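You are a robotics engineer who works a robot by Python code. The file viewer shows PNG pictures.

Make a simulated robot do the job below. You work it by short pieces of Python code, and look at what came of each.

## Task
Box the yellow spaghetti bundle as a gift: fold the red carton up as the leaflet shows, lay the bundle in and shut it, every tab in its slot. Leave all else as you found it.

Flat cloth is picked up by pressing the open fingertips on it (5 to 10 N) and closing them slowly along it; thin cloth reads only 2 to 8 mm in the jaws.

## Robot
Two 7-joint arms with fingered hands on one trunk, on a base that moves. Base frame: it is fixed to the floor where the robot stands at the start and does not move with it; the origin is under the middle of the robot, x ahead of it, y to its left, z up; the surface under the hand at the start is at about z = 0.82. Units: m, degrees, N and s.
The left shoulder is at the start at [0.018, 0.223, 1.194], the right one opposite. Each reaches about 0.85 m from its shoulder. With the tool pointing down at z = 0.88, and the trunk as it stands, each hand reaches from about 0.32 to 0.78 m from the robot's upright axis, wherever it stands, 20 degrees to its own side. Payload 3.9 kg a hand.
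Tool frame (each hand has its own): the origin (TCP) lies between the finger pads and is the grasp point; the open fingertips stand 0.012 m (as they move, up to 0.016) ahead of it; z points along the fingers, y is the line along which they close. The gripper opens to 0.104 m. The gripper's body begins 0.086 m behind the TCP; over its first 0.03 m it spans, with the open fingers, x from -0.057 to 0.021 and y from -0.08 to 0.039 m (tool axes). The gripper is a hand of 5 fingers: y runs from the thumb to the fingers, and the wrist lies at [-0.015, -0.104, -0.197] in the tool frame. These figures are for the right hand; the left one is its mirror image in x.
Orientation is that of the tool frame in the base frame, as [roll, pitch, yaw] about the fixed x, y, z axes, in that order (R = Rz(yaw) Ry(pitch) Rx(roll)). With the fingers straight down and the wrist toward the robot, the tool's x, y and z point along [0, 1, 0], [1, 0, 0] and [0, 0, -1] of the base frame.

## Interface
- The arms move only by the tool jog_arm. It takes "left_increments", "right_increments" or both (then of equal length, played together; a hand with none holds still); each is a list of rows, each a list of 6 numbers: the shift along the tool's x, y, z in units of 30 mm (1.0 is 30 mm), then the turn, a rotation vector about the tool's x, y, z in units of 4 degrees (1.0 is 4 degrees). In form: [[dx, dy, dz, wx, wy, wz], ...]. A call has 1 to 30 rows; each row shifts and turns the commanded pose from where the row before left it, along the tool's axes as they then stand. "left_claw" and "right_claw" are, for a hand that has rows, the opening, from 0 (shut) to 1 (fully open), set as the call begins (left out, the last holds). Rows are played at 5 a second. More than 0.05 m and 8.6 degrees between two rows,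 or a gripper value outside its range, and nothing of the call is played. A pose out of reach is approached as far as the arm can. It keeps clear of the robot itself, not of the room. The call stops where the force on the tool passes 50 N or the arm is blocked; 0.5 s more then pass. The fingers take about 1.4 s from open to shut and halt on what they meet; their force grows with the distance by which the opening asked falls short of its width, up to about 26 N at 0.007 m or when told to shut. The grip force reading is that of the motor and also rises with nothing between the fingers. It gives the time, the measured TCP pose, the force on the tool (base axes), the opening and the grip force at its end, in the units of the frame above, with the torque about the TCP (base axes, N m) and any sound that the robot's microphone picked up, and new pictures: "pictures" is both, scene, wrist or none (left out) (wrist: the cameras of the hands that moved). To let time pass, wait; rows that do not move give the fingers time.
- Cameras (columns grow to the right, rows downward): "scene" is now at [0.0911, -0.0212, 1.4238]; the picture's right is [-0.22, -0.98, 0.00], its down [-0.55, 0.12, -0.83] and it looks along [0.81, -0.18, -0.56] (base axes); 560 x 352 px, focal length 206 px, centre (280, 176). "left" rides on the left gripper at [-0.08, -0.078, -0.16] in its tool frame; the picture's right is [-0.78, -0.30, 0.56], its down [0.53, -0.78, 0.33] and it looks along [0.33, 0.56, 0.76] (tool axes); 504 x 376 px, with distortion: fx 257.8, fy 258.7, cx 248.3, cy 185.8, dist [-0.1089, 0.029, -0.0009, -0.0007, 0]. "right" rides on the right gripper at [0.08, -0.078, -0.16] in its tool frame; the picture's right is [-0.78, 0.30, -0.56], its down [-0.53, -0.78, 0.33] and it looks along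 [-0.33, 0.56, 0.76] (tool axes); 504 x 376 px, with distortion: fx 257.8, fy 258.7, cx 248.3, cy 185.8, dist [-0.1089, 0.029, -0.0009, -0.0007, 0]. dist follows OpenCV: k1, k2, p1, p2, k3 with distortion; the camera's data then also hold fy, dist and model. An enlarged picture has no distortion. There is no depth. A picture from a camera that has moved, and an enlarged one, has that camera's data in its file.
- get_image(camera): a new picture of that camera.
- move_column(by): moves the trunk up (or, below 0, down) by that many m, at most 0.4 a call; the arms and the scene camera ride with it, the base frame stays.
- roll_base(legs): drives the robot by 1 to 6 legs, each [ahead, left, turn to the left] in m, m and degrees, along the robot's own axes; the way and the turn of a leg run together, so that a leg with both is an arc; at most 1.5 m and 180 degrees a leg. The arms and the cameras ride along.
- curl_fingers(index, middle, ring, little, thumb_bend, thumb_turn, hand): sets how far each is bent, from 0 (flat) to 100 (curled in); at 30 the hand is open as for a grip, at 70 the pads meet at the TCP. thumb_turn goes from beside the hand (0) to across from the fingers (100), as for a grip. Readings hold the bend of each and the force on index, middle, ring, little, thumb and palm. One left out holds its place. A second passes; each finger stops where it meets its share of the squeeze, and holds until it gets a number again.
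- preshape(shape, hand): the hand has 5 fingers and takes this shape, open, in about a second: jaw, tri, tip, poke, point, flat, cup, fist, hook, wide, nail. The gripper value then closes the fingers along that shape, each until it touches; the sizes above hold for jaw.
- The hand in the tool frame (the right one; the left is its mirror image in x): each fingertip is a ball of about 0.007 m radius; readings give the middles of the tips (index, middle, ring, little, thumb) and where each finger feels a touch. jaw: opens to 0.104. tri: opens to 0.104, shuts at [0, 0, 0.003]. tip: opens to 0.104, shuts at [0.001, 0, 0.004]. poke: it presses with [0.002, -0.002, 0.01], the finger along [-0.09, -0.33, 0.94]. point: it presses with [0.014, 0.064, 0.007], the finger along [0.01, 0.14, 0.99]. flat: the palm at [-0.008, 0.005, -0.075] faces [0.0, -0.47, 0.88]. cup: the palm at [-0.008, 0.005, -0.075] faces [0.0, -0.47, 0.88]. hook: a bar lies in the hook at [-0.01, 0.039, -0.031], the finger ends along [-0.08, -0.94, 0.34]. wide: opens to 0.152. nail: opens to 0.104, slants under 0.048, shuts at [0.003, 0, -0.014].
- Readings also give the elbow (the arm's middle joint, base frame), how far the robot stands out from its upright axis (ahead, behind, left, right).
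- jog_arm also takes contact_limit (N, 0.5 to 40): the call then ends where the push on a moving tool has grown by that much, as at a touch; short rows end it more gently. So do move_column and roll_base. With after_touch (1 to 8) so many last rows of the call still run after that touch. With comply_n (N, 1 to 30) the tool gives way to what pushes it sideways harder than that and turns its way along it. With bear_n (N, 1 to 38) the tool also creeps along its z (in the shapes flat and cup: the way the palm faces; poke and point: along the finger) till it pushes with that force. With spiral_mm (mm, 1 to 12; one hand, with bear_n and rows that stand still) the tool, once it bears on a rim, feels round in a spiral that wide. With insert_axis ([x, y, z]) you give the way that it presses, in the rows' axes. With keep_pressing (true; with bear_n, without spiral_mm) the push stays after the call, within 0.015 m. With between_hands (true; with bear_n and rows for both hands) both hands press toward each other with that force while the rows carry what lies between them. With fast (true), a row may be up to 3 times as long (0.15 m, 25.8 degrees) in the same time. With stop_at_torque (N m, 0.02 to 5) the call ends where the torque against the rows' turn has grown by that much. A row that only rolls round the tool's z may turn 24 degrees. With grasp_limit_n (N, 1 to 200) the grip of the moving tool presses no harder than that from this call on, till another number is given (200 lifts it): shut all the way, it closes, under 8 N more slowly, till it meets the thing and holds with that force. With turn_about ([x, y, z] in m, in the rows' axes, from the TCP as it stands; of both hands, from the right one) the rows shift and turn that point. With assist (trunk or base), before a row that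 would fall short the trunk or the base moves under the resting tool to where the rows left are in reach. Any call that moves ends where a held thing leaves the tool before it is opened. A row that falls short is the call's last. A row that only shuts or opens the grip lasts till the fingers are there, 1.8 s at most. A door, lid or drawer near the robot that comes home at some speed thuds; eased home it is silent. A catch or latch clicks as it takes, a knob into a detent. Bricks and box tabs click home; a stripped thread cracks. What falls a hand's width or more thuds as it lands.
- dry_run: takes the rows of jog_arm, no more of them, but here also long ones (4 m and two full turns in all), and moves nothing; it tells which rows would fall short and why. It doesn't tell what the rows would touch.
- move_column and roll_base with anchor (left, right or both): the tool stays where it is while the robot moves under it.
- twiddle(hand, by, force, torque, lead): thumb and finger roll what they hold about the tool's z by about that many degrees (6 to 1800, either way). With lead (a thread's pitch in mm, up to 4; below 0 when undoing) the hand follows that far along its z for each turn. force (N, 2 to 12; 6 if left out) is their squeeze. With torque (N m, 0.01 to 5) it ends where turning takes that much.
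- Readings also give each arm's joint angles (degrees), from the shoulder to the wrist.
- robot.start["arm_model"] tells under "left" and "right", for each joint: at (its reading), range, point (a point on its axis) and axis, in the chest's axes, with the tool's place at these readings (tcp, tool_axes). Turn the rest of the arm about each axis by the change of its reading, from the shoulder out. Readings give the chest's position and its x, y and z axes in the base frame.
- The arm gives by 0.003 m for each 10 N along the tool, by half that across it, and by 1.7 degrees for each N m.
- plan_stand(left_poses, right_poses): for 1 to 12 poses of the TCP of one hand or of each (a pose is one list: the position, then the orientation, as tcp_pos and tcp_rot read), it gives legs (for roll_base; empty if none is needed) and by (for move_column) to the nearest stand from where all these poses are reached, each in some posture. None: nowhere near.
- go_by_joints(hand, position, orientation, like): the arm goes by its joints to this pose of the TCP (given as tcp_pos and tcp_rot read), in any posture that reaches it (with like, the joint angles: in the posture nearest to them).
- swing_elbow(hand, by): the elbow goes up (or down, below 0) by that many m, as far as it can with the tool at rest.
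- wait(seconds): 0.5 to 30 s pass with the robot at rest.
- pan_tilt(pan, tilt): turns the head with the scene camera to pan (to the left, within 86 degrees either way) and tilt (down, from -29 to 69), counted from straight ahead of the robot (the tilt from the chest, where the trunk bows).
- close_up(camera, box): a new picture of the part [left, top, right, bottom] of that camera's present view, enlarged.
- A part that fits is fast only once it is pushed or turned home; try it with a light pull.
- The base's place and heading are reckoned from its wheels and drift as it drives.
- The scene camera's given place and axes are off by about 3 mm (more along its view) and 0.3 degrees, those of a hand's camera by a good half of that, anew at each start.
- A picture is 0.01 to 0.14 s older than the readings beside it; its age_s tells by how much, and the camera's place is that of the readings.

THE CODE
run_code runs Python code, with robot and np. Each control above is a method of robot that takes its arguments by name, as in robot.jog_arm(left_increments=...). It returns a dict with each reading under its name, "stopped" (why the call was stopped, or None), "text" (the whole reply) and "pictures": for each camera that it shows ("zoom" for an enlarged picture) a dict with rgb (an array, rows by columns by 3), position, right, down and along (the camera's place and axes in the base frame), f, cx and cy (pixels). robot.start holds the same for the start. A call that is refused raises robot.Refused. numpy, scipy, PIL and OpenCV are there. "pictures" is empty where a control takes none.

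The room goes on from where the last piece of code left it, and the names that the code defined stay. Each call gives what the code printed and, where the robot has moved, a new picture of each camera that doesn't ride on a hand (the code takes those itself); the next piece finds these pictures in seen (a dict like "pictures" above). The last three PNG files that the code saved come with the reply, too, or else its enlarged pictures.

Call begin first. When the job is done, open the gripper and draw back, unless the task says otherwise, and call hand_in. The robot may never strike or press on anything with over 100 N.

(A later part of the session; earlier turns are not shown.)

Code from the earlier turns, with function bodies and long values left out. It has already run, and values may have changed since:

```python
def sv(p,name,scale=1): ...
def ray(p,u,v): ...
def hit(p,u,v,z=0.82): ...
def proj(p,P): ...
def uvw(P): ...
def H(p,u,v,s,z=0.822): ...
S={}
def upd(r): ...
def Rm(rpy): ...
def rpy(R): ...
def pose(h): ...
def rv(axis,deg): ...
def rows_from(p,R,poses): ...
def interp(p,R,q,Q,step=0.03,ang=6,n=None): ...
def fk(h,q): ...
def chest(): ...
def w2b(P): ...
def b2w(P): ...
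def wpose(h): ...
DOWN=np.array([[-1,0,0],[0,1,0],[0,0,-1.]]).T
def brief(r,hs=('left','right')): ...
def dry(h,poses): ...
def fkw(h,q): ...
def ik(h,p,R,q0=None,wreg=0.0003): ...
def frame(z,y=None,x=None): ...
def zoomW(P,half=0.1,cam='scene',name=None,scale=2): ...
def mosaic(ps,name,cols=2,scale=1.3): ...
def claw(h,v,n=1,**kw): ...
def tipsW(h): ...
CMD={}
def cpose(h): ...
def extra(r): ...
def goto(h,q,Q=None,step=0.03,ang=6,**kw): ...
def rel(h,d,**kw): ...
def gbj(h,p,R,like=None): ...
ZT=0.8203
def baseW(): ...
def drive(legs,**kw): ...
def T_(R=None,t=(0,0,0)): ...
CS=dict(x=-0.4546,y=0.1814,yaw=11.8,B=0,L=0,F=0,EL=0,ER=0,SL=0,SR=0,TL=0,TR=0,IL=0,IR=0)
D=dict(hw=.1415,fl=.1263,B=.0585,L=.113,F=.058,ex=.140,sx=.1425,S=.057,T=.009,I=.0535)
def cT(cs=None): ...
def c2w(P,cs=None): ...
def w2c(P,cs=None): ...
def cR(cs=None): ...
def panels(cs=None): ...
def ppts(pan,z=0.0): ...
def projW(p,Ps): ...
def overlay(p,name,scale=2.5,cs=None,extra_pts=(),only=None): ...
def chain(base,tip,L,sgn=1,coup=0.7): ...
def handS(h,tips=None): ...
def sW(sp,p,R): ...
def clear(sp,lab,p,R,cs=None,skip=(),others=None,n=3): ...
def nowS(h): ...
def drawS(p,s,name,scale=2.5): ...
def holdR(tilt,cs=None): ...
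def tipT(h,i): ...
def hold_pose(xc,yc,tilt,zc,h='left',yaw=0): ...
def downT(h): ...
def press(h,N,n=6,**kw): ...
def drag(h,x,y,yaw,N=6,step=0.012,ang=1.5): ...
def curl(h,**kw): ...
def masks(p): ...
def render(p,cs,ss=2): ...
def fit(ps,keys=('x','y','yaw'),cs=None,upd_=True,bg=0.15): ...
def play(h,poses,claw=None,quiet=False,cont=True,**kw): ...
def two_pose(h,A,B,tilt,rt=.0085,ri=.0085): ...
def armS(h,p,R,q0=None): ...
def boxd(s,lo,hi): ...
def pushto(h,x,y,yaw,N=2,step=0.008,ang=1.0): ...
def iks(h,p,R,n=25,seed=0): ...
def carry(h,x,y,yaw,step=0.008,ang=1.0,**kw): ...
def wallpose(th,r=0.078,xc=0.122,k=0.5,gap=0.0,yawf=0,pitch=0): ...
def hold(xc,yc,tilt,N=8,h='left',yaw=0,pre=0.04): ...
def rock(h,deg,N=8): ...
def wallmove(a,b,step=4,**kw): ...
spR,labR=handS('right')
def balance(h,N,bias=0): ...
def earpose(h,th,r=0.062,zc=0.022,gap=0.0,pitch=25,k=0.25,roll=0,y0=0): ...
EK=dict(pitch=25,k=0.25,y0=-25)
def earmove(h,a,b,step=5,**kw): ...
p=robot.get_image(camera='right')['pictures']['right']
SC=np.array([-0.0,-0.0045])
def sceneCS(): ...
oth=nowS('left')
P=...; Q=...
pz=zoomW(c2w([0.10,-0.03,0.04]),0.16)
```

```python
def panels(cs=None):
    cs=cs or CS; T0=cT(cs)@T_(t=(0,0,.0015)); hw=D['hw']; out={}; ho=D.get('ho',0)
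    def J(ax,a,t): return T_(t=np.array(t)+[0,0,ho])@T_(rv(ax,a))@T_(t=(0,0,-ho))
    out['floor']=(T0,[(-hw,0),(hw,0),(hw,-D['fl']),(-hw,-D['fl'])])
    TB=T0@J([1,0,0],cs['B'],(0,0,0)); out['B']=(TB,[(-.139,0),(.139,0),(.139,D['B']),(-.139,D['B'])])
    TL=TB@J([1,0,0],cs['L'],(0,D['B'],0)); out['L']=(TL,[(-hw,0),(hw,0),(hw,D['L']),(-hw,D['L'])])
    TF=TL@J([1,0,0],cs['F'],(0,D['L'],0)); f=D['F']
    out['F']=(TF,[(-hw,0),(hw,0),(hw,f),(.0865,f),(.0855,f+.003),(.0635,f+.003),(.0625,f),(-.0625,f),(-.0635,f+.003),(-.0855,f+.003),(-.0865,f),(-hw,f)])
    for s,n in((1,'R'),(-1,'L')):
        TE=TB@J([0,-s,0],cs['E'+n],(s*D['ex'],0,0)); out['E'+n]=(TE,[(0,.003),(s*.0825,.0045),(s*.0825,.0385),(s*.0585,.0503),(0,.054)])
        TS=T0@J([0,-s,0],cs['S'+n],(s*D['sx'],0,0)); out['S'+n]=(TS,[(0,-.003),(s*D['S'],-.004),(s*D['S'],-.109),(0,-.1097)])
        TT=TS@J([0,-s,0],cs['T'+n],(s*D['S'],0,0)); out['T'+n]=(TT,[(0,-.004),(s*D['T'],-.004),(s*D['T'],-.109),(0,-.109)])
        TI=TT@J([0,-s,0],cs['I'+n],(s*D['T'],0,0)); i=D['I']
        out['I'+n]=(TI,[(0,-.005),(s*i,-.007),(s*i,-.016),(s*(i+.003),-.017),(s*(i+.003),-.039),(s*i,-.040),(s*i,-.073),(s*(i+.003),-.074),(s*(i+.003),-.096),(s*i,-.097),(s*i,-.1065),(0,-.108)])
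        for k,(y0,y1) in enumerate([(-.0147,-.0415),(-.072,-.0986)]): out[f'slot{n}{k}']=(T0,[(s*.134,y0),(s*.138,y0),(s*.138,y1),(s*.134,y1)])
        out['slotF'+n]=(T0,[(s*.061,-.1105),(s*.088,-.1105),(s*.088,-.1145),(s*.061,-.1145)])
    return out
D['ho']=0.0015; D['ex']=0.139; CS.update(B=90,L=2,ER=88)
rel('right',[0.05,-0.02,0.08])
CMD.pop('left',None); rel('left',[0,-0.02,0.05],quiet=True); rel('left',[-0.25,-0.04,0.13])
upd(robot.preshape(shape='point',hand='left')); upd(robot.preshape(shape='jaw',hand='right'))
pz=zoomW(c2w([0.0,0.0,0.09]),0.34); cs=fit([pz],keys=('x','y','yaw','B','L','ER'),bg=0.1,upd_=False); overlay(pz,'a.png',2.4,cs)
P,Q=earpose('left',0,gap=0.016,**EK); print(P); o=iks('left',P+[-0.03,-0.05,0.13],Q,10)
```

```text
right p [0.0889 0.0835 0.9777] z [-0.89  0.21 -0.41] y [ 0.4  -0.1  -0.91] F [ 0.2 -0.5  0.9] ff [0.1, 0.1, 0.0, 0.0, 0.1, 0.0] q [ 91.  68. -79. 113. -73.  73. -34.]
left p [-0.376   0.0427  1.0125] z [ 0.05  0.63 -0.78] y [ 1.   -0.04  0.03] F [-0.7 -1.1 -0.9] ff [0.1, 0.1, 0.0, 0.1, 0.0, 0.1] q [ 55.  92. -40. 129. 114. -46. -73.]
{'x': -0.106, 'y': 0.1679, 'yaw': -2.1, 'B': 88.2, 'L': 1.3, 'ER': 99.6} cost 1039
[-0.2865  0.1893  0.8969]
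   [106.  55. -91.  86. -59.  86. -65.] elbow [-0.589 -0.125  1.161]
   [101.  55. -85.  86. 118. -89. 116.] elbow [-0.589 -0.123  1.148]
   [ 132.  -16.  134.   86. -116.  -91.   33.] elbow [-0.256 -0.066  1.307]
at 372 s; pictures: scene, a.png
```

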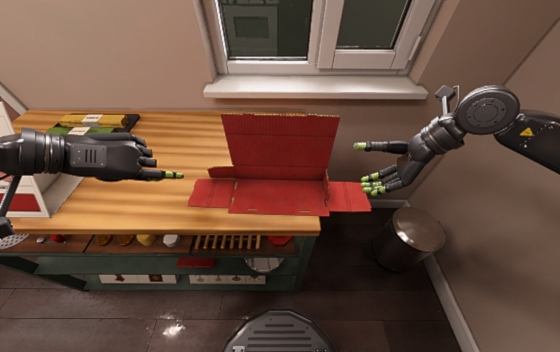

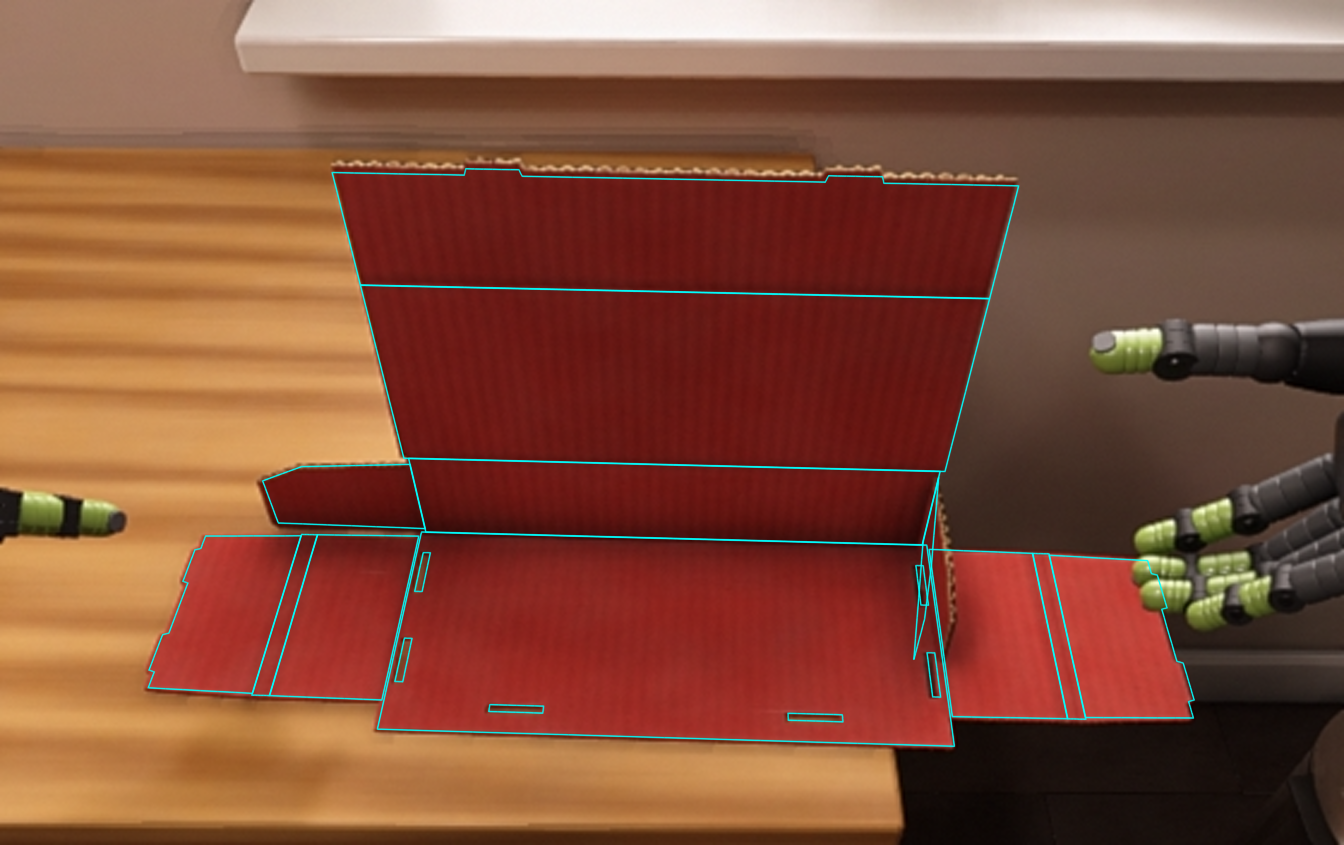

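```python
CS.update(B=89,L=1.3)
goto('left',[-0.28,-0.02,1.13])
P,Q=earpose('left',60,**EK); P2=np.array([-0.28,0.02,1.12])
q,e,_,pts=ik('left',P2,Q,[106,55,-91,86,-59,86,-65]); print(q,e,pts[3],pts[5])
gbj('left',P2,Q,q)
PH,QH=hold_pose(0.0,-0.075,40,0.002,'right'); spH,labH=handS('right')
print(clear(spH,labH,PH,QH,skip=('index','thumb3','middle3')))
path=interp(*cpose('right'),np.array([0.05,0.0,1.0]),QH)+interp(np.array([0.05,0.0,1.0]),QH,PH+[0,0,0.06],QH)
print([clear(spH,labH,a,b,n=1)[0] for a,b in path[::3]])
dry('right',path[:30])
```

```text
left p [-0.2781 -0.017   1.1265] z [ 0.05  0.63 -0.78] y [ 1.   -0.04  0.03] F [ 0.4 -1.2  0.3] ff [0.0, 0.0, 0.0, 0.1, 0.0, 0.0] q [ 84.  68. -33. 137. 105. -74. -30.]
[116.0785  66.914  -79.6764 116.0334 -55.5335  87.3623 -25.5358] 7.972390372563413e-06 [-0.6255 -0.1893  1.1752] [-0.4114 -0.0132  1.2979]
left p [-0.2806  0.0193  1.12  ] z [ 0.9   0.12 -0.42] y [-0.41 -0.06 -0.91] F [ 1.3 -0.2  0.7] ff [0.0, 0.0, 0.0, 0.1, 0.1, 0.0] q [115.  67. -78. 116. -55.  88. -25.]
[(15.4, 'floor', 'thumb2'), (18.4, 'table', 'thumb2'), (45.2, 'B', 'little3')]
[(69.9, 'F', 'thumb3'), (70.0, 'F', 'thumb3'), (74.5, 'F', 'thumb3'), (83.6, 'F', 'thumb3'), (96.5, 'F', 'thumb3'), (110.6, 'ER', 'index3'), (123.1, 'ER', 'index3'), (134.0, 'ER', 'index3'), (140.4, 'F', 'ring3'), (108.3, 'ER', 'thumb3'), (53.6, 'ER', 'thumb3'), (45.0, 'L', 'little3')]
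right hand would fall short: row 23, 24, 25, 26 (row 23: joint 4 at its end (1 is at the shoulder); short by 0.005 m and 5.0 degrees; another posture of the arm reaches the last pose; with assist the robot looks for a place from which the rows are in reach)
right fingertips at the last pose, as now bent (base frame): [[1.306, -0.663, 0.942], [1.312, -0.649, 0.951], [1.315, -0.64, 0.965], [1.32, -0.642, 0.989], [1.418, -0.703, 0.943]]
at 382 s; pictures: scene
```

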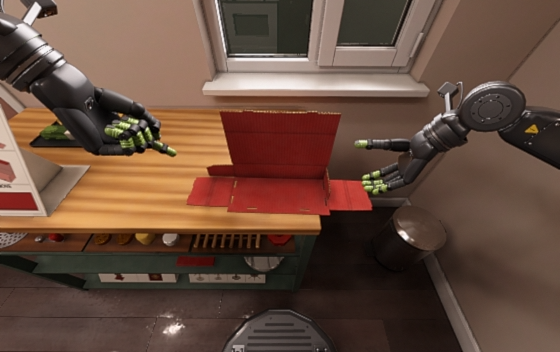

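```python
def via(h,wps,step=0.03,ang=6,check=True,cs=None,minc=8,**kw):
    p,R=cpose(h); path=[]
    for q,Q in wps:
        q=np.array(q,float); path+=interp(p,R,q,Q,step,ang); p,R=q,Q
    if check:
        sp,lab=handS(h); o='left' if h=='right' else 'right'; oth=nowS(o)
        cl=[clear(sp,lab,a,b,cs,others=oth,n=1)[0] for a,b in path]; k=int(np.argmin([c[0] for c in cl])); print('min clear',cl[k],'at',k,'/',len(path))
        if cl[k][0]<minc: raise RuntimeError('too close')
        sub=path[::max(1,int(np.ceil(len(path)/28)))]+[path[-1]]
        p,R=cpose(h); t=robot.dry_run(**{h+'_increments':rows_from(p,R,sub)})['text']
        if 'would fall short' in t: print(t); raise RuntimeError('short')
    return play(h,path,**kw)
via('right',[([0.08,0.07,0.99],QH),(PH+[0,-0.01,0.08],QH)])
hold(0.0,-0.075,40,N=10,h='right',pre=0.03); balance('right',10)
spP,labP=handS('left'); oth=nowS('right'); q=None
for th in(0,30,60,90,130):
    P,Q=earpose('left',th,**EK); q,e,_,pts=ik('left',P,Q,q)
    print('  ',th,clear(spP,labP,P,Q,dict(CS,EL=th),skip=('index3',),others=oth,n=3),np.round(q),round(e,3),pts[3],pts[5])
```

```text
min clear (52.3, 'ER', 'thumb3') at 30 / 33
right p [-0.1071  0.0875  0.9152] z [ 0.    0.64 -0.77] y [-1.    0.04  0.03] F [ 0.1 -1.   0.1] ff [0.0, 0.0, 0.0, 0.1, 0.0, 0.0] q [  67.   35.  -71.  126. -140.   61.  168.]
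right p [-0.1099  0.098   0.8341] z [-0.01  0.65 -0.76] y [-1.    0.03  0.04] F [-1.4 -1.1 11.6] ff [7.3, 0.0, 0.0, 0.0, 4.2, 0.0] q [  43.   30.  -58.  119. -149.   58.  151.]
right p [-0.1085  0.0985  0.8347] z [ 0.    0.65 -0.76] y [-1.    0.04  0.03] F [ 0.3 -0.4  8.5] ff [2.6, 0.1, 0.1, 0.0, 5.8, 0.0] q [  43.   30.  -58.  119. -149.   59.  151.]
   0 [(-2.5, 'EL', 'index2'), (27.5, 'IL', 'index2'), (27.5, 'table', 'index2')] [ 87.  48. -87.  79. -69.  76. -70.] 0.0 [-0.5616 -0.0936  1.0938] [-0.4225  0.1752  1.0748]
   30 [(3.3, 'EL', 'index2'), (24.5, 'IL', 'index2'), (24.6, 'TL', 'index2')] [ 83.  54. -83.  92. -74.  72. -56.] 0.0 [-0.5871 -0.1227  1.0862] [-0.4171  0.128   1.0748]
   60 [(6.8, 'EL', 'middle1'), (24.5, 'SL', 'index2'), (25.4, 'TL', 'index2')] [ 80.  57. -80. 103. -81.  67. -40.] 0.0 [-0.5974 -0.1377  1.0792] [-0.3939  0.087   1.0748]
   90 [(11.1, 'EL', 'index2'), (24.5, 'SL', 'index2'), (27.5, 'table', 'index2')] [ 79.  56. -80. 111. -89.  65. -23.] 0.0 [-0.5926 -0.1325  1.0741] [-0.358   0.0595  1.0748]
   130 [(11.6, 'EL', 'thumb3'), (24.5, 'floor', 'index2'), (27.5, 'table', 'index2')] [ 81.  49. -82. 113. -99.  63.  -1.] 0.0 [-0.5665 -0.1023  1.0728] [-0.3044  0.0501  1.0748]
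at 401 s; pictures: scene
```

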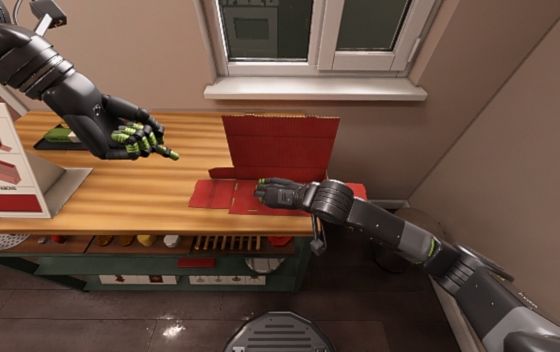

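```python
P,Q=earpose('left',0,gap=0.016,**EK)
via('left',[(P+[-0.03,0,0.10],Q),(P,Q)],step=0.02,minc=5)
earmove('left',0,60); print(S.get('left_touch'))
earmove('left',60,131); print(S.get('left_touch')); upd(robot.wait(seconds=0.5))
CS['EL']=130
pz=zoomW(c2w([-0.10,-0.03,0.04]),0.2); overlay(pz,'a.png',2,sceneCS())
earmove('left',131,65)
CS['EL']=90
pz=zoomW(c2w([-0.10,-0.03,0.04]),0.16); overlay(pz,'b.png',2,sceneCS())
```

```text
min clear (0.8, 'EL', 'middle1') at 16 / 17
Traceback (most recent call last):
  File "code60", line 3, in <module>
    via('left',[(P+[-0.03,0,0.10],Q),(P,Q)],step=0.02,minc=5)
    ~~~^^^^^^^^^^^^^^^^^^^^^^^^^^^^^^^^^^^^^^^^^^^^^^^^^^^^^^
  File "code59", line 9, in via
    if cl[k][0]<minc: raise RuntimeError('too close')
                      ^^^^^^^^^^^^^^^^^^^^^^^^^^^^^^^
RuntimeError: too close
at 401 s; pictures: none, as the robot has not moved
```

```python
print(S['left_fingertips'],S['left_bend'])
def earmove(h,a,b,step=5,**kw):
    n=max(1,int(np.ceil(abs(b-a)/step)))
    return play(h,[earpose(h,t,zc=0.022+0.006*np.clip(1-t/70,0,1),**EK) for t in np.linspace(a,b,n+1)],**kw)
P,Q=earpose('left',0,gap=0.014,zc=0.028,**EK)
via('left',[(P+[-0.03,0,0.10],Q),(P,Q)],step=0.02,minc=4)
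earmove('left',0,60); print(S.get('left_touch'))
earmove('left',60,131); print(S.get('left_touch')); upd(robot.wait(seconds=0.5))
CS['EL']=130
pz=zoomW(c2w([-0.10,-0.03,0.04]),0.2); overlay(pz,'a.png',2,sceneCS())
earmove('left',131,65)
CS['EL']=90
pz=zoomW(c2w([-0.10,-0.03,0.04]),0.16); overlay(pz,'b.png',2,sceneCS())
```

```text
[[-0.013, 0.0588, 0.0031], [0.01, -0.0065, -0.0566], [0.0242, -0.0102, -0.0631], [0.0377, -0.0101, -0.0671], [-0.0169, 0.0298, -0.0265]] [29.0, 100.0, 100.0, 100.0, 98.0, 88.0]
min clear (6.6, 'EL', 'middle1') at 16 / 17
left p [-0.2852  0.1873  0.9035] z [ 0.9  -0.12 -0.41] y [-0.41  0.05 -0.91] F [-1.1  1.3 -0.3] ff [0.0, 0.1, 0.0, 0.0, 0.1, 0.1] q [ 88.  46. -87.  74. -67.  77. -72.]
left p [-0.2617  0.1182  0.8992] z [ 0.9   0.12 -0.42] y [-0.42 -0.06 -0.91] F [-0.3 -0.2 -0.6] ff [0.6, 0.0, 0.0, 0.0, 0.1, 0.1] q [ 87.  58. -89. 104. -77.  64. -41.]
[[-0.0092, 0.06, 0.0032], None, None, None, None]
left p [-0.1834  0.1222  0.9025] z [ 0.82  0.39 -0.42] y [-0.38 -0.18 -0.91] F [-0.7 -0.1  0.3] ff [0.6, 0.0, 0.0, 0.1, 0.0, 0.0] q [ 90.  48. -93. 113. -95.  57.   0.]
[[-0.0155, 0.0601, 0.0052], None, None, None, None]
left p [-0.2538  0.1166  0.9015] z [ 0.9   0.14 -0.42] y [-0.41 -0.07 -0.91] F [ 0.2 -1.1  0.6] ff [0.0, 0.1, 0.1, 0.1, 0.0, 0.0] q [ 89.  57. -91. 105. -77.  62. -38.]
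at 420 s; pictures: scene, a.png, b.png
```

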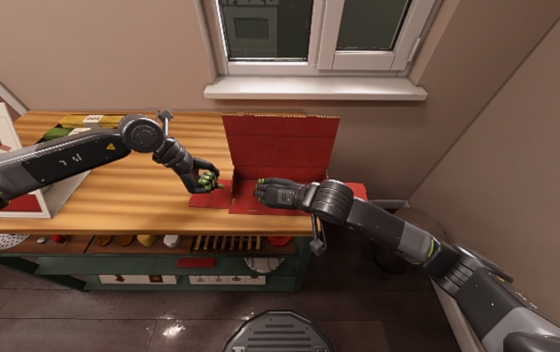

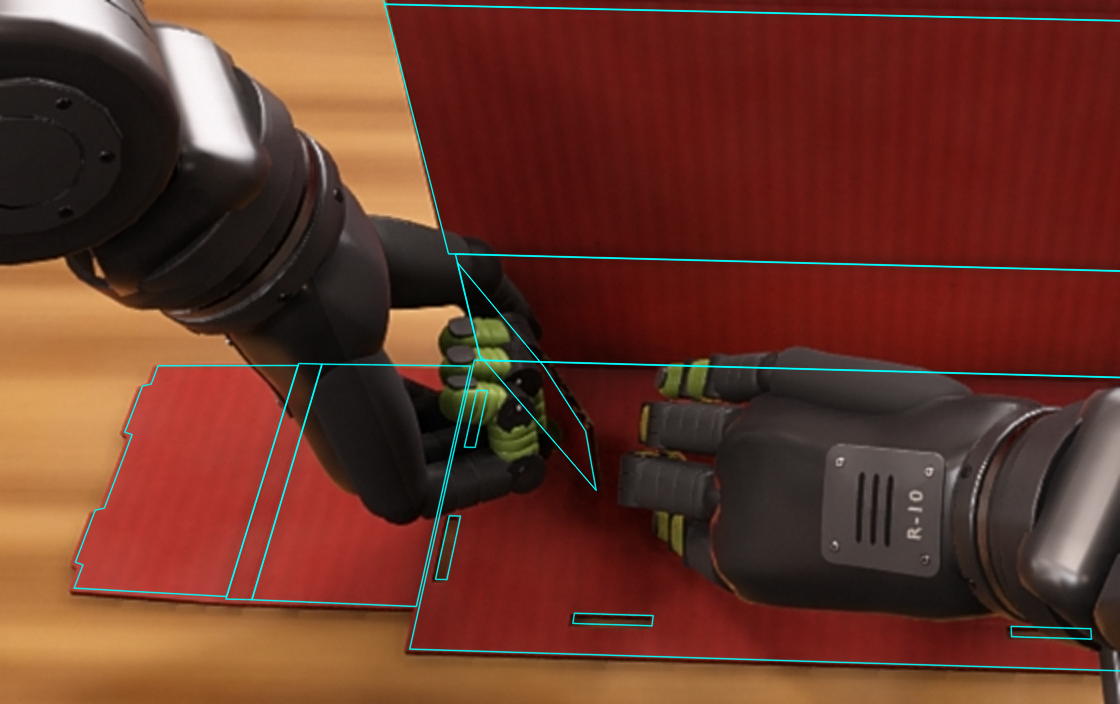

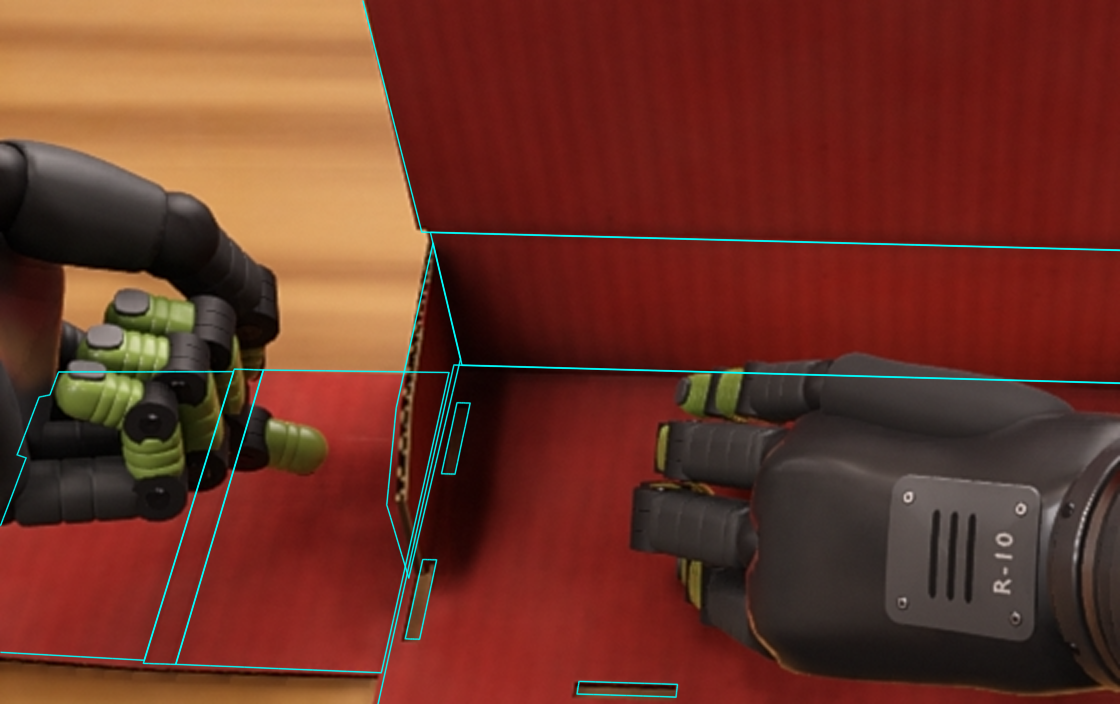

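```python
CS['EL']=94
rel('left',[-0.05,0,0.10])
CMD.pop('right',None); rel('right',[0,-0.015,0.05],quiet=True); rel('right',[0.17,0.0,0.06])
upd(robot.preshape(shape='tri',hand='left')); claw('left',0.45)
drive([[-0.08,0.03,0]])
pz=zoomW(c2w([0.0,0.0,0.09]),0.36); cs=fit([pz],keys=('x','y','yaw','B','L'),bg=0.1,upd_=False); overlay(pz,'a.png',2.4,cs,extra_pts=[[0,0,ZT],[0,.556,ZT],[-.3,0,ZT],[0,.2,ZT]])
brief({})
```

```text
left p [-0.3014  0.118   0.9998] z [ 0.9   0.14 -0.42] y [-0.41 -0.07 -0.91] F [ 0.9 -0.   0.7] ff [0.0, 0.0, 0.1, 0.1, 0.1, 0.0] q [ 97.  62. -84. 102. -68.  76. -42.]
right p [0.0637 0.083  0.9388] z [-0.    0.64 -0.77] y [-1.    0.04  0.04] F [-0.3 -0.6  0.9] ff [0.0, 0.0, 0.1, 0.0, 0.0, 0.0] q [  45.   63.  -38.  131. -111.   54.  137.]
None base (array([-0.1381, -0.4436,  0.    ]), np.float64(-0.36035681755345195))
{'x': -0.1057, 'y': 0.1681, 'yaw': -2.3, 'B': 89.9, 'L': -0.4} cost 1701
left p [-0.3309  0.0388  1.0002] z [ 0.9   0.14 -0.42] y [-0.41 -0.07 -0.91] F [-0.2  0.3 -0.2] ff [0.0, 0.0, 0.0, 0.0, 0.0, 0.1] q [ 97.  63. -84. 103. -68.  77. -42.]
right p [0.0342 0.0019 0.9379] z [-0.    0.64 -0.77] y [-1.    0.04  0.04] F [ 0.2 -0.3 -0.1] ff [0.1, 0.1, 0.0, 0.0, 0.0, 0.0] q [  45.   63.  -38.  131. -111.   54.  137.]
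at 432 s; pictures: scene, a.png
```

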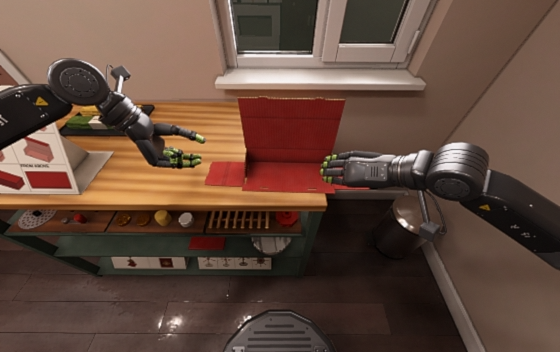

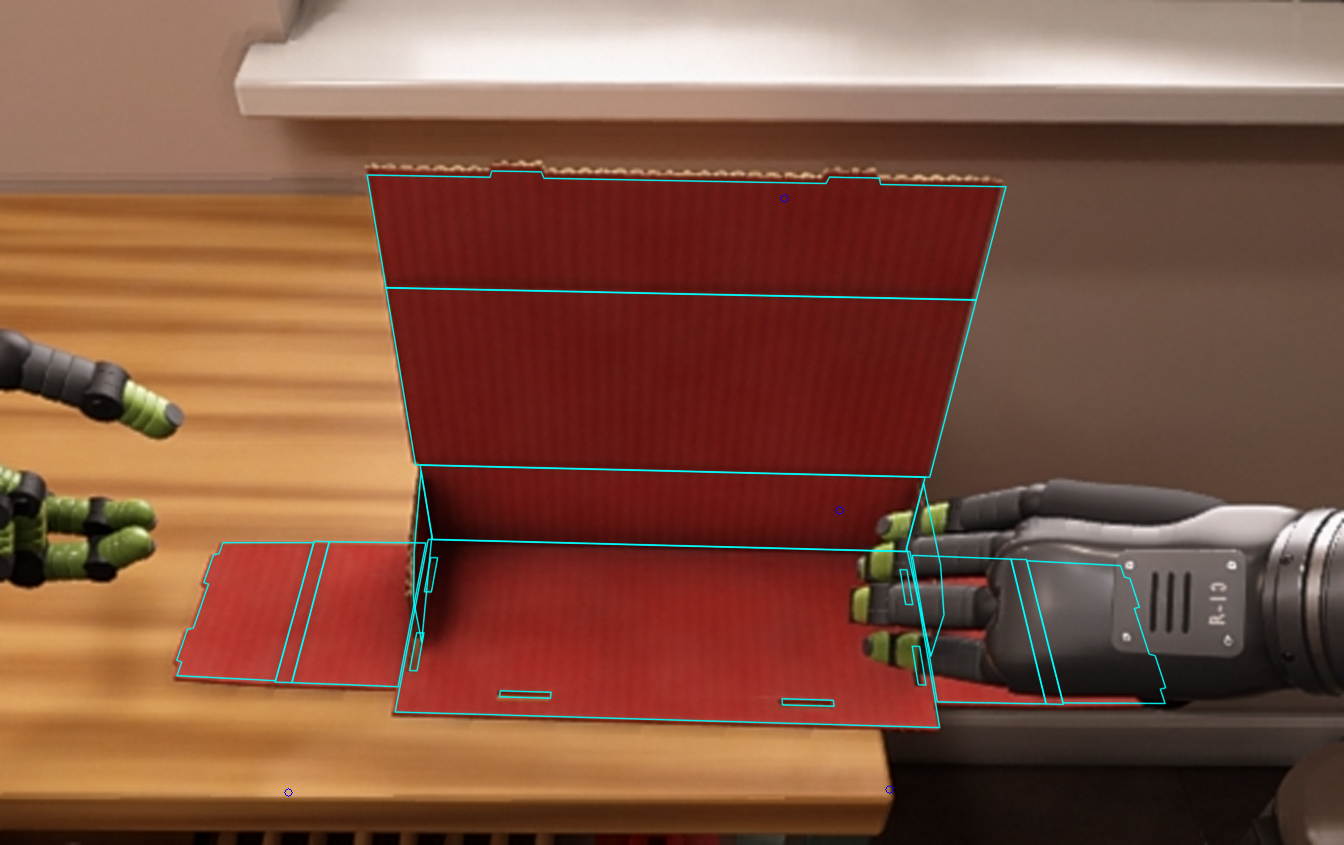

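```python
CS.update(x=-0.1057,y=0.1725,yaw=-2.3,B=89.9,L=0)
rel('right',[0.08,0,0.0],quiet=True)
QG=cR()@DOWN; PG=c2w([0.0,0.0015,0.214]); print(PG)
o=iks('left',PG+[0,0,0.05],QG,8); o=iks('left',PG+[-0.03,-0.09,0.0],QG,8)
```

```text
[-0.1056  0.174   1.0343]
   [112.   5. -89.  64.  74. -80.  58.] elbow [-0.373 -0.095  1.224]
   [ 117.    5.  -97.   64.  -99.   75. -121.] elbow [-0.372 -0.102  1.244]
   [114.  18. -95.  96.  72. -81.  78.] elbow [-0.445 -0.107  1.227]
   [ 118.   18. -100.   96. -104.   77. -101.] elbow [-0.443 -0.113  1.246]
at 434 s; pictures: scene
```

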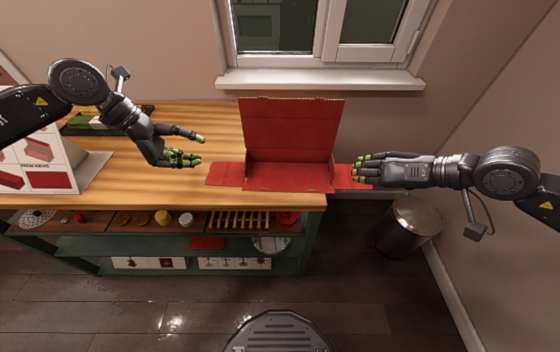

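```python
via('left',[([-0.32,0.06,1.11],cpose('left')[1]),([-0.22,0.12,1.11],QG),(PG+[0,0,0.07],QG)])
p=robot.get_image(camera='left')['pictures']['left']; overlay(p,'a.png',2)
```

```text
min clear (39.8, 'F', 'index3') at 26 / 29
left p [-0.1056  0.1729  1.1022] z [-0. -0. -1.] y [ 0.04  1.   -0.  ] F [-0.2  0.2 -0.2] ff [0.0, 0.0, 0.1, 0.0, 0.0, 0.0] q [ 115.    5.  -89.   63. -104.   81. -124.]
at 440 s; pictures: scene, a.png
```

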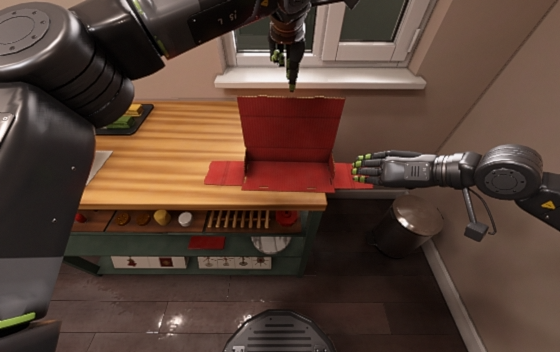

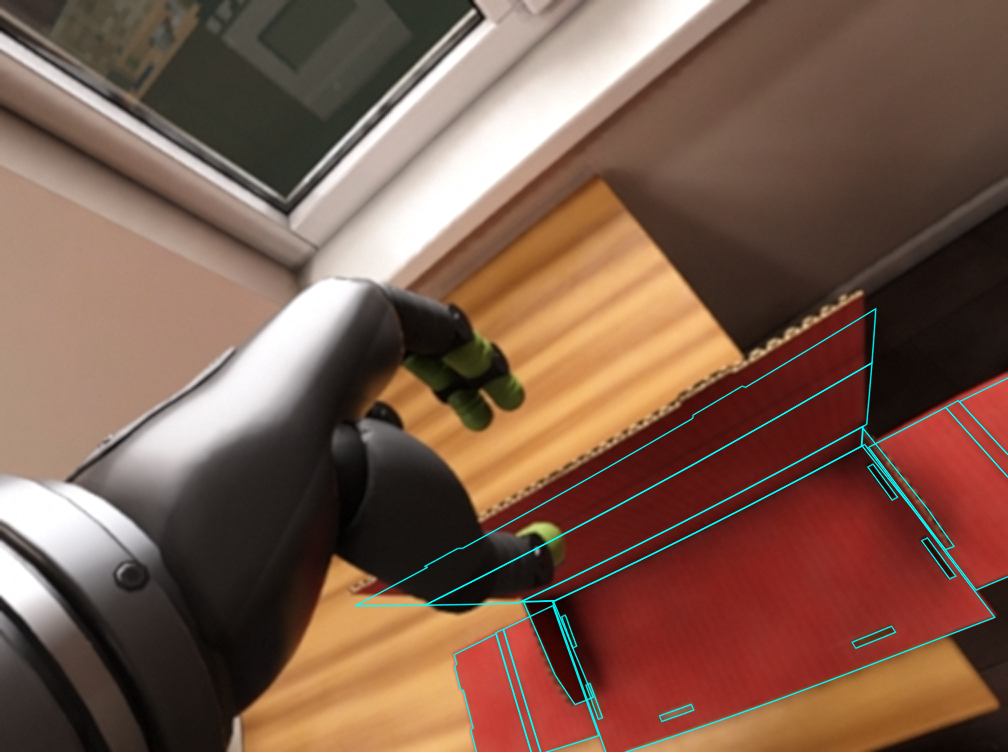

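```python
CS['B']=88
PG=c2w([0.0,0.009,0.221])
goto('left',PG,QG,step=0.01,contact_limit=3)
claw('left',0.15); claw('left',0.0,grasp_limit_n=12); brief({},('left',)); print(S['left_finger_gap'],S.get('left_touch'))
rel('left',[0,0,0.005],step=0.003,cont=False)
carry('left',-0.135,0.084,0,step=0.008)
rel('left',[0,0,-0.005],step=0.003,cont=False)
pz=zoomW(c2w([0.0,0.0,0.06]),0.36); cs=fit([pz],keys=('x','y','yaw','B'),bg=0.1,upd_=False); overlay(pz,'a.png',2.4,cs)
p=robot.get_image(camera='left')['pictures']['left']; overlay(p,'b.png',2)
```

```text
left p [-0.1044  0.1827  1.0409] z [-0. -0. -1.] y [ 0.04  1.   -0.  ] F [-0.5 -0.5  0.7] ff [0.0, 0.0, 0.0, 0.0, 0.1, 0.1] q [ 110.    6.  -92.   66. -108.   76. -120.]
left p [-0.1045  0.1829  1.0406] z [-0. -0. -1.] y [ 0.04  1.   -0.  ] F [-0.9  0.4  0.2] ff [5.6, 4.2, 0.0, 0.1, 9.9, 0.0] q [ 110.    6.  -92.   66. -108.   76. -120.]
0.0 [[-0.0088, 0.0001, 0.0041], [0.0096, 0.001, 0.003], None, None, [-0.0015, -0.0015, 0.002]]
left p [-0.1043  0.1818  1.0478] z [-0. -0. -1.] y [ 0.04  1.   -0.  ] F [ 0.5 -0.6 -0.9] ff [6.3, 4.9, 0.0, 0.0, 11.2, 0.0] q [ 110.    6.  -92.   65. -108.   76. -120.]
left p [-0.1337  0.094   1.0464] z [-0. -0. -1.] y [-0.  1. -0.] F [ 1.2  0.4 -0.1] ff [6.8, 5.5, 0.1, 0.0, 11.7, 0.0] q [ 113.   17.  -92.   93. -108.   84. -103.]
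left p [-0.1336  0.0937  1.0462] z [-0.  0. -1.] y [-0.  1.  0.] F [-1.5  0.6  6.6] ff [7.5, 5.8, 0.0, 0.0, 12.5, 0.1] q [ 113.   17.  -92.   93. -108.   84. -103.]
{'x': -0.1325, 'y': 0.1012, 'yaw': -3.2, 'B': 94.4} cost 3781
at 451 s; pictures: scene, a.png, b.png
```

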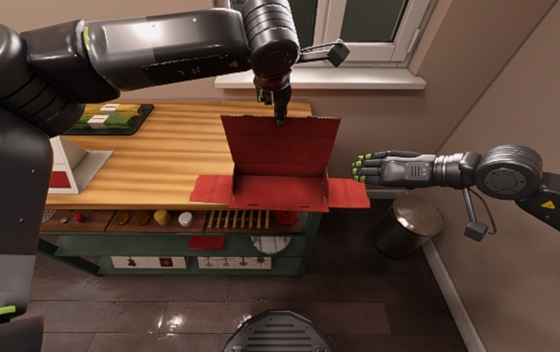

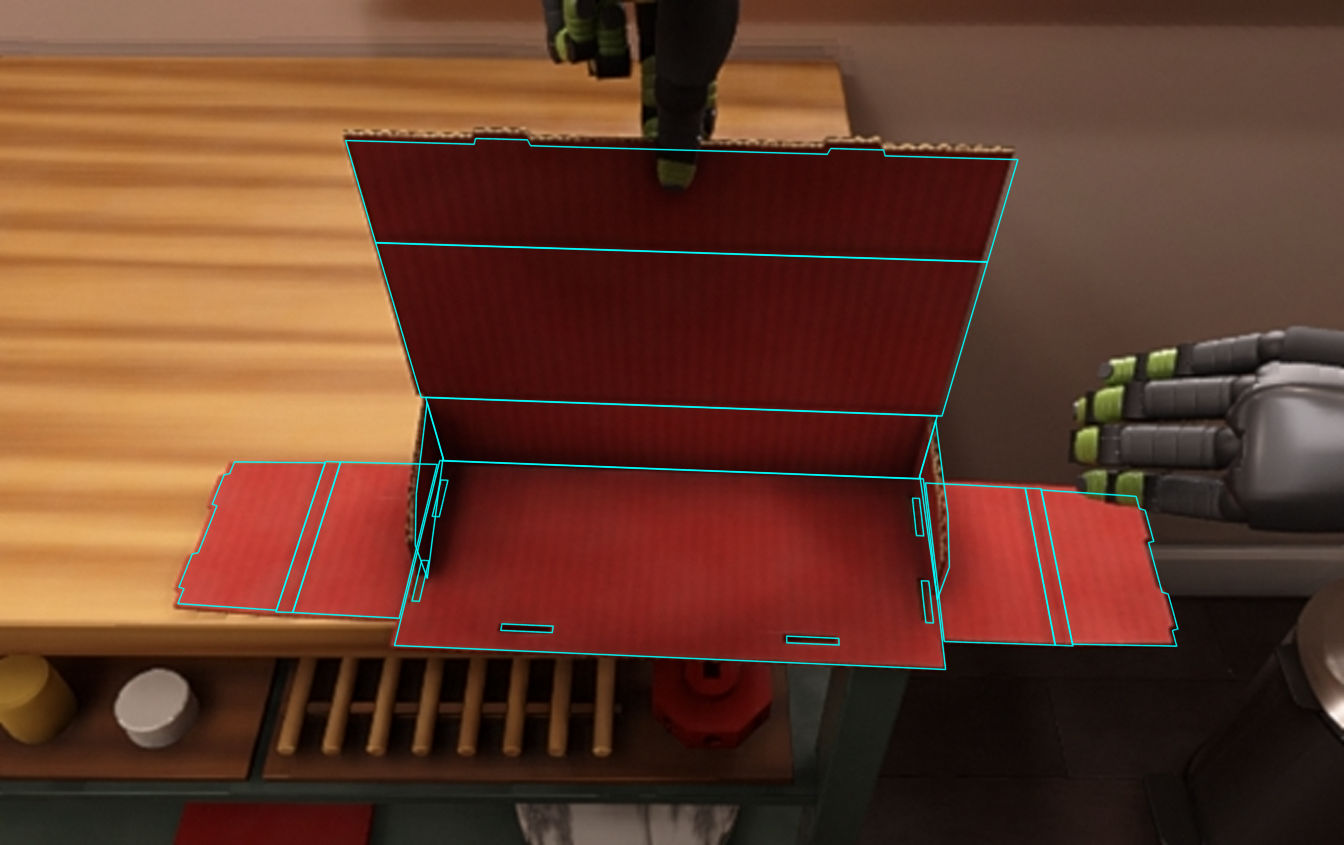

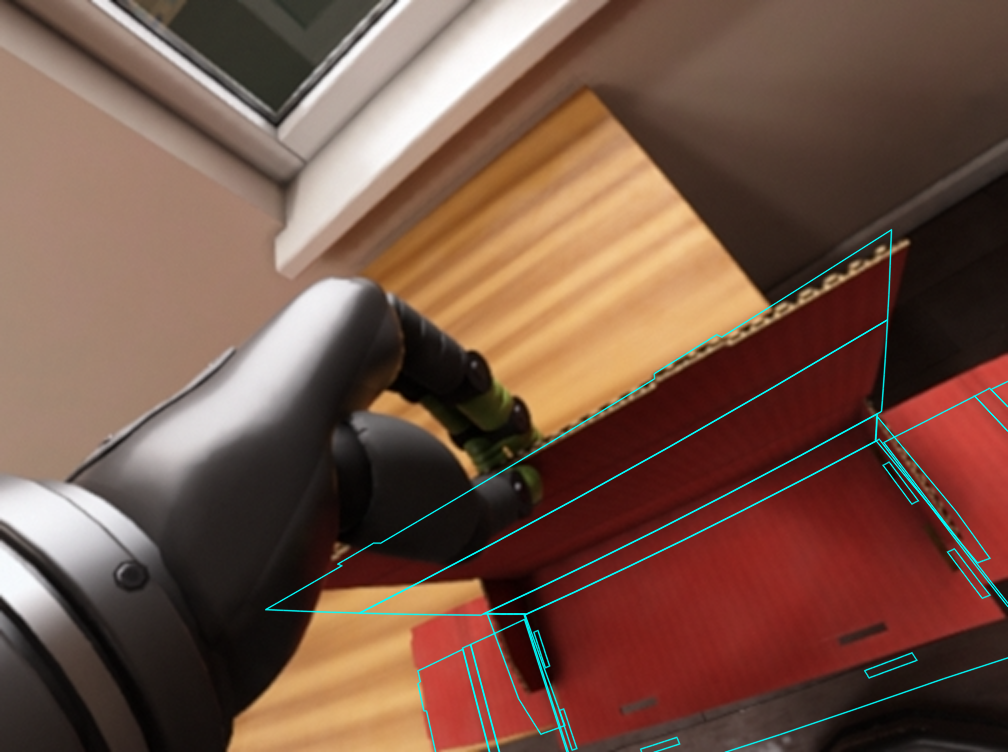

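```python
rel('left',[0,0,0.005],step=0.003,cont=False)
p,R=cpose('left'); goto('left',p+[0,-0.024,0],rv([0,0,1],5)@R,step=0.004,ang=1,cont=False)
rel('left',[0,0.008,-0.003],step=0.002,contact_limit=1.5,cont=False)
claw('left',0.12,n=2); claw('left',0.45,n=2)
pz=zoomW(c2w([0.0,0.0,0.06]),0.36); CS.update(y=0.085,yaw=0); cs=fit([pz],keys=('x','y','yaw','B'),bg=0.1,upd_=False); overlay(pz,'a.png',2.4,cs)
```

```text
left p [-0.1336  0.0939  1.0466] z [-0.   -0.01 -1.  ] y [-0.    1.   -0.01] F [-0.1  0.9  1. ] ff [7.0, 5.4, 0.0, 0.0, 12.0, 0.0] q [ 113.   17.  -92.   92. -108.   84. -103.]
left p [-0.134   0.0701  1.0474] z [-0. -0. -1.] y [-0.08  1.   -0.  ] F [-0.5 -0.9  1. ] ff [5.6, 5.8, 0.0, 0.1, 11.4, 0.0] q [ 115.   17.  -92.   97. -108.   89.  -95.]
left p [-0.1349  0.0703  1.0476] z [-0. -0. -1.] y [-0.08  1.   -0.  ] F [-0.4  0.5  0.3] ff [5.7, 5.8, 0.0, 0.0, 11.4, 0.0] q [ 115.   17.  -92.   97. -108.   89.  -95.]
STOPPED stopped in row 3 (left hand): the force on the tool changed by as much as was asked; the commanded pose now lies on the row's line, as far along as the tool got
{'x': -0.1331, 'y': 0.0758, 'yaw': 1.3, 'B': 93.7} cost 3152
at 458 s; pictures: scene, a.png
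```

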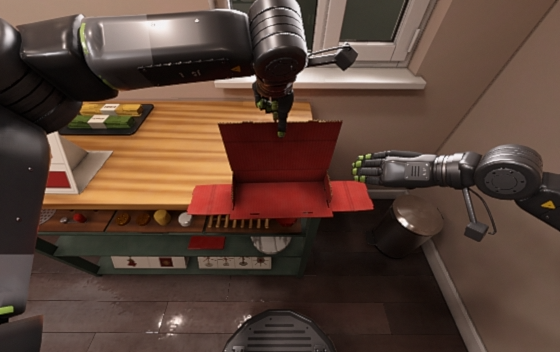

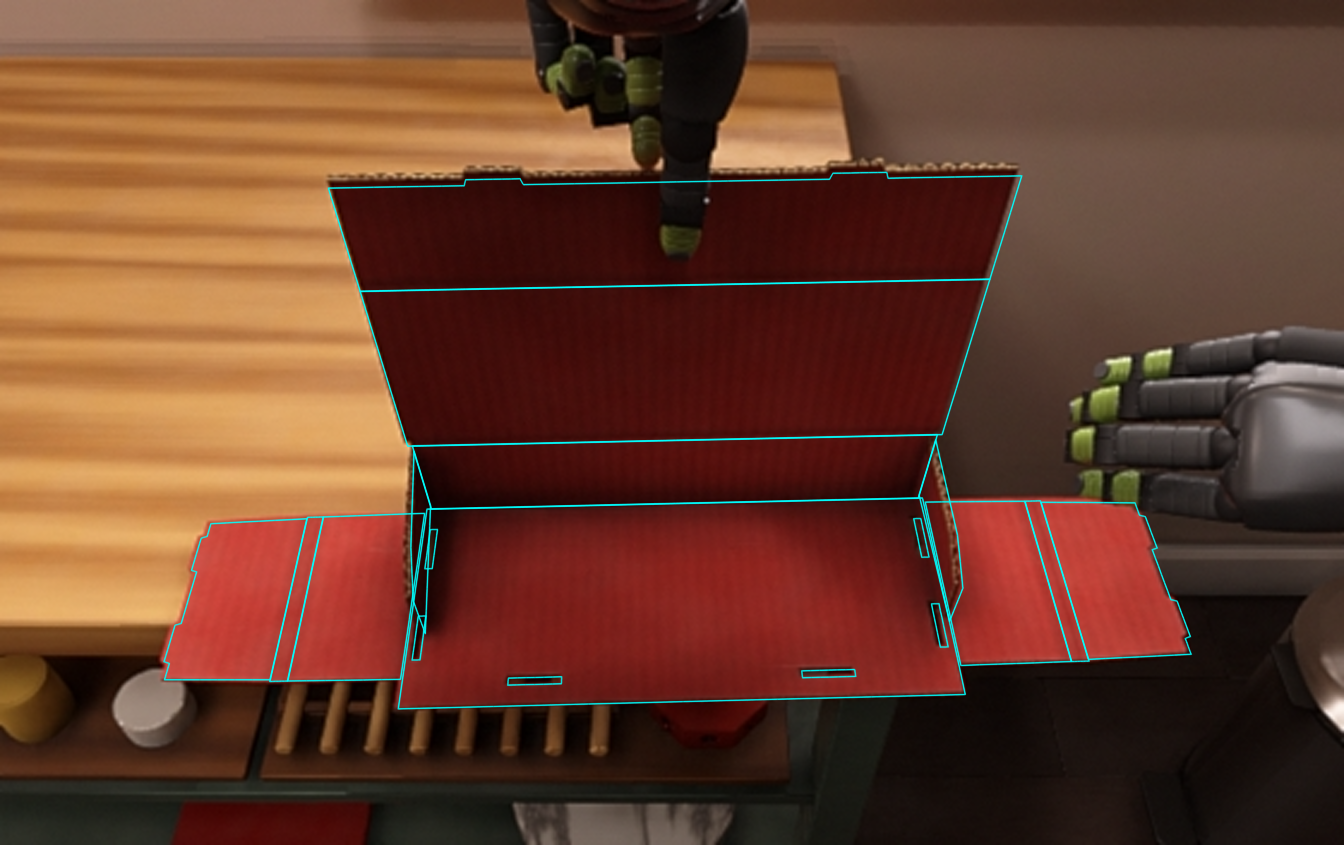

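```python
print(S['left_finger forces'])
rel('left',[0,0,0.05],step=0.008)
rel('left',[-0.22,0.0,0.02])
upd(robot.preshape(shape='point',hand='left'))
drive([[-0.08,0,0]])
pz=zoomW(c2w([0.0,0.0,0.06]),0.36); cs=fit([pz],keys=('x','y','yaw','B'),bg=0.1,upd_=False); overlay(pz,'a.png',2.4,cs,extra_pts=[[0,0,ZT],[-.3,0,ZT]])
CS.update(cs); CS['y']+=0.0045
def sidepose(h,th,r=0.042,yc=-0.094,gap=0.004,k=0.3,yawf=20,pitch=4):
    s=1 if h=='right' else -1
    tip=c2w(np.array([s*D['sx'],yc,0.003])+rv([0,-s,0],th)@np.array([s*r,0,-(0.003+0.0072+gap)]))
    Q=cR()@rv([0,0,1],s*yawf)@rv([0,-s,0],k*th)@rv([1,0,0],pitch)@frame([0,1,0],y=[0,0,-1])
    return tip-Q@tipT(h,0),Q
PH,QH=hold_pose(-0.01,-0.052,30,0.002,'right'); spH,labH=handS('right'); oth=sW(spH,PH,QH)
print(clear(spH,labH,PH,QH,skip=('index','thumb3','middle3')),ik('right',PH,QH)[:2])
spP,labP=handS('left'); q=np.array([60,20,-30,110,-60,70,-100])
for th in(-10,0,30,60,92):
    P,Q=sidepose('left',th); q,e,_,pts=ik('left',P,Q,q)
    print('  ',th,clear(spP,labP,P,Q,dict(CS,SL=max(th,0)),skip=('index3',),others=oth,n=3),np.round(q),round(e,3),pts[3],pts[5])
```

```text
[0.0, 0.0, 0.1, 0.0, 0.0, 0.0]
left p [-0.1351  0.0722  1.0961] z [-0.01 -0.01 -1.  ] y [-0.08  1.   -0.01] F [ 0.7  0.5 -0.3] ff [0.0, 0.1, 0.0, 0.0, 0.1, 0.0] q [ 119.   16.  -88.   92. -103.   92. -100.]
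left p [-0.3553  0.0713  1.1131] z [-0.01 -0.   -1.  ] y [-0.08  1.   -0.  ] F [-0.1 -0.  -0.5] ff [0.0, 0.0, 0.0, 0.1, 0.0, 0.1] q [ 119.   50.  -86.  105. -101.   89. -121.]
None base (array([-0.1377, -0.521 ,  0.    ]), np.float64(-0.36035681755345195))
{'x': -0.1329, 'y': 0.0746, 'yaw': 1.3, 'B': 93.7} cost 2540
[(12.9, 'B', 'little3'), (13.7, 'L', 'little3'), (18.1, 'floor', 'thumb2')] (array([  56.9069,   23.5262,  -56.9332,   93.1223, -120.7299,   56.8559,  132.7301]), np.float64(1.4375975598954592e-05))
   -10 [(4.0, 'SL', 'index2'), (5.8, 'TL', 'thumb3'), (10.4, 'IL', 'thumb3')] [   6.   23.  -15.  128. -162.   64.   12.] 0.0 [-0.4847 -0.462   0.8184] [-0.3594 -0.2232  0.9568]
   0 [(-2.8, 'SL', 'index2'), (3.3, 'TL', 'index2'), (11.1, 'IL', 'index2')] [   5.   16.  -11.  129. -164.   68.    3.] 0.0 [-0.4494 -0.4678  0.8062] [-0.3564 -0.2254  0.9627]
   30 [(0.2, 'SL', 'index2'), (3.9, 'TL', 'index2'), (7.4, 'IL', 'thumb3')] [  15.   34.  -25.  132. -164.   70.   19.] 0.006 [-0.5413 -0.4195  0.8549] [-0.3521 -0.2248  0.9898]
   60 [(3.3, 'SL', 'index2'), (6.3, 'TL', 'index2'), (7.0, 'IL', 'thumb3')] [ 120.   22. -147.  133. -164.   72.  115.] 0.006 [-0.4771 -0.2004  1.2361] [-0.2857 -0.2363  1.0038]
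   92 [(5.9, 'SL', 'index2'), (9.2, 'TL', 'index2'), (12.3, 'IL', 'thumb3')] [ 116.   16. -146.  132. -164.   81.  111.] 0.0 [-0.4412 -0.1843  1.2242] [-0.2606 -0.2468  0.9889]
at 465 s; pictures: scene, a.png
```

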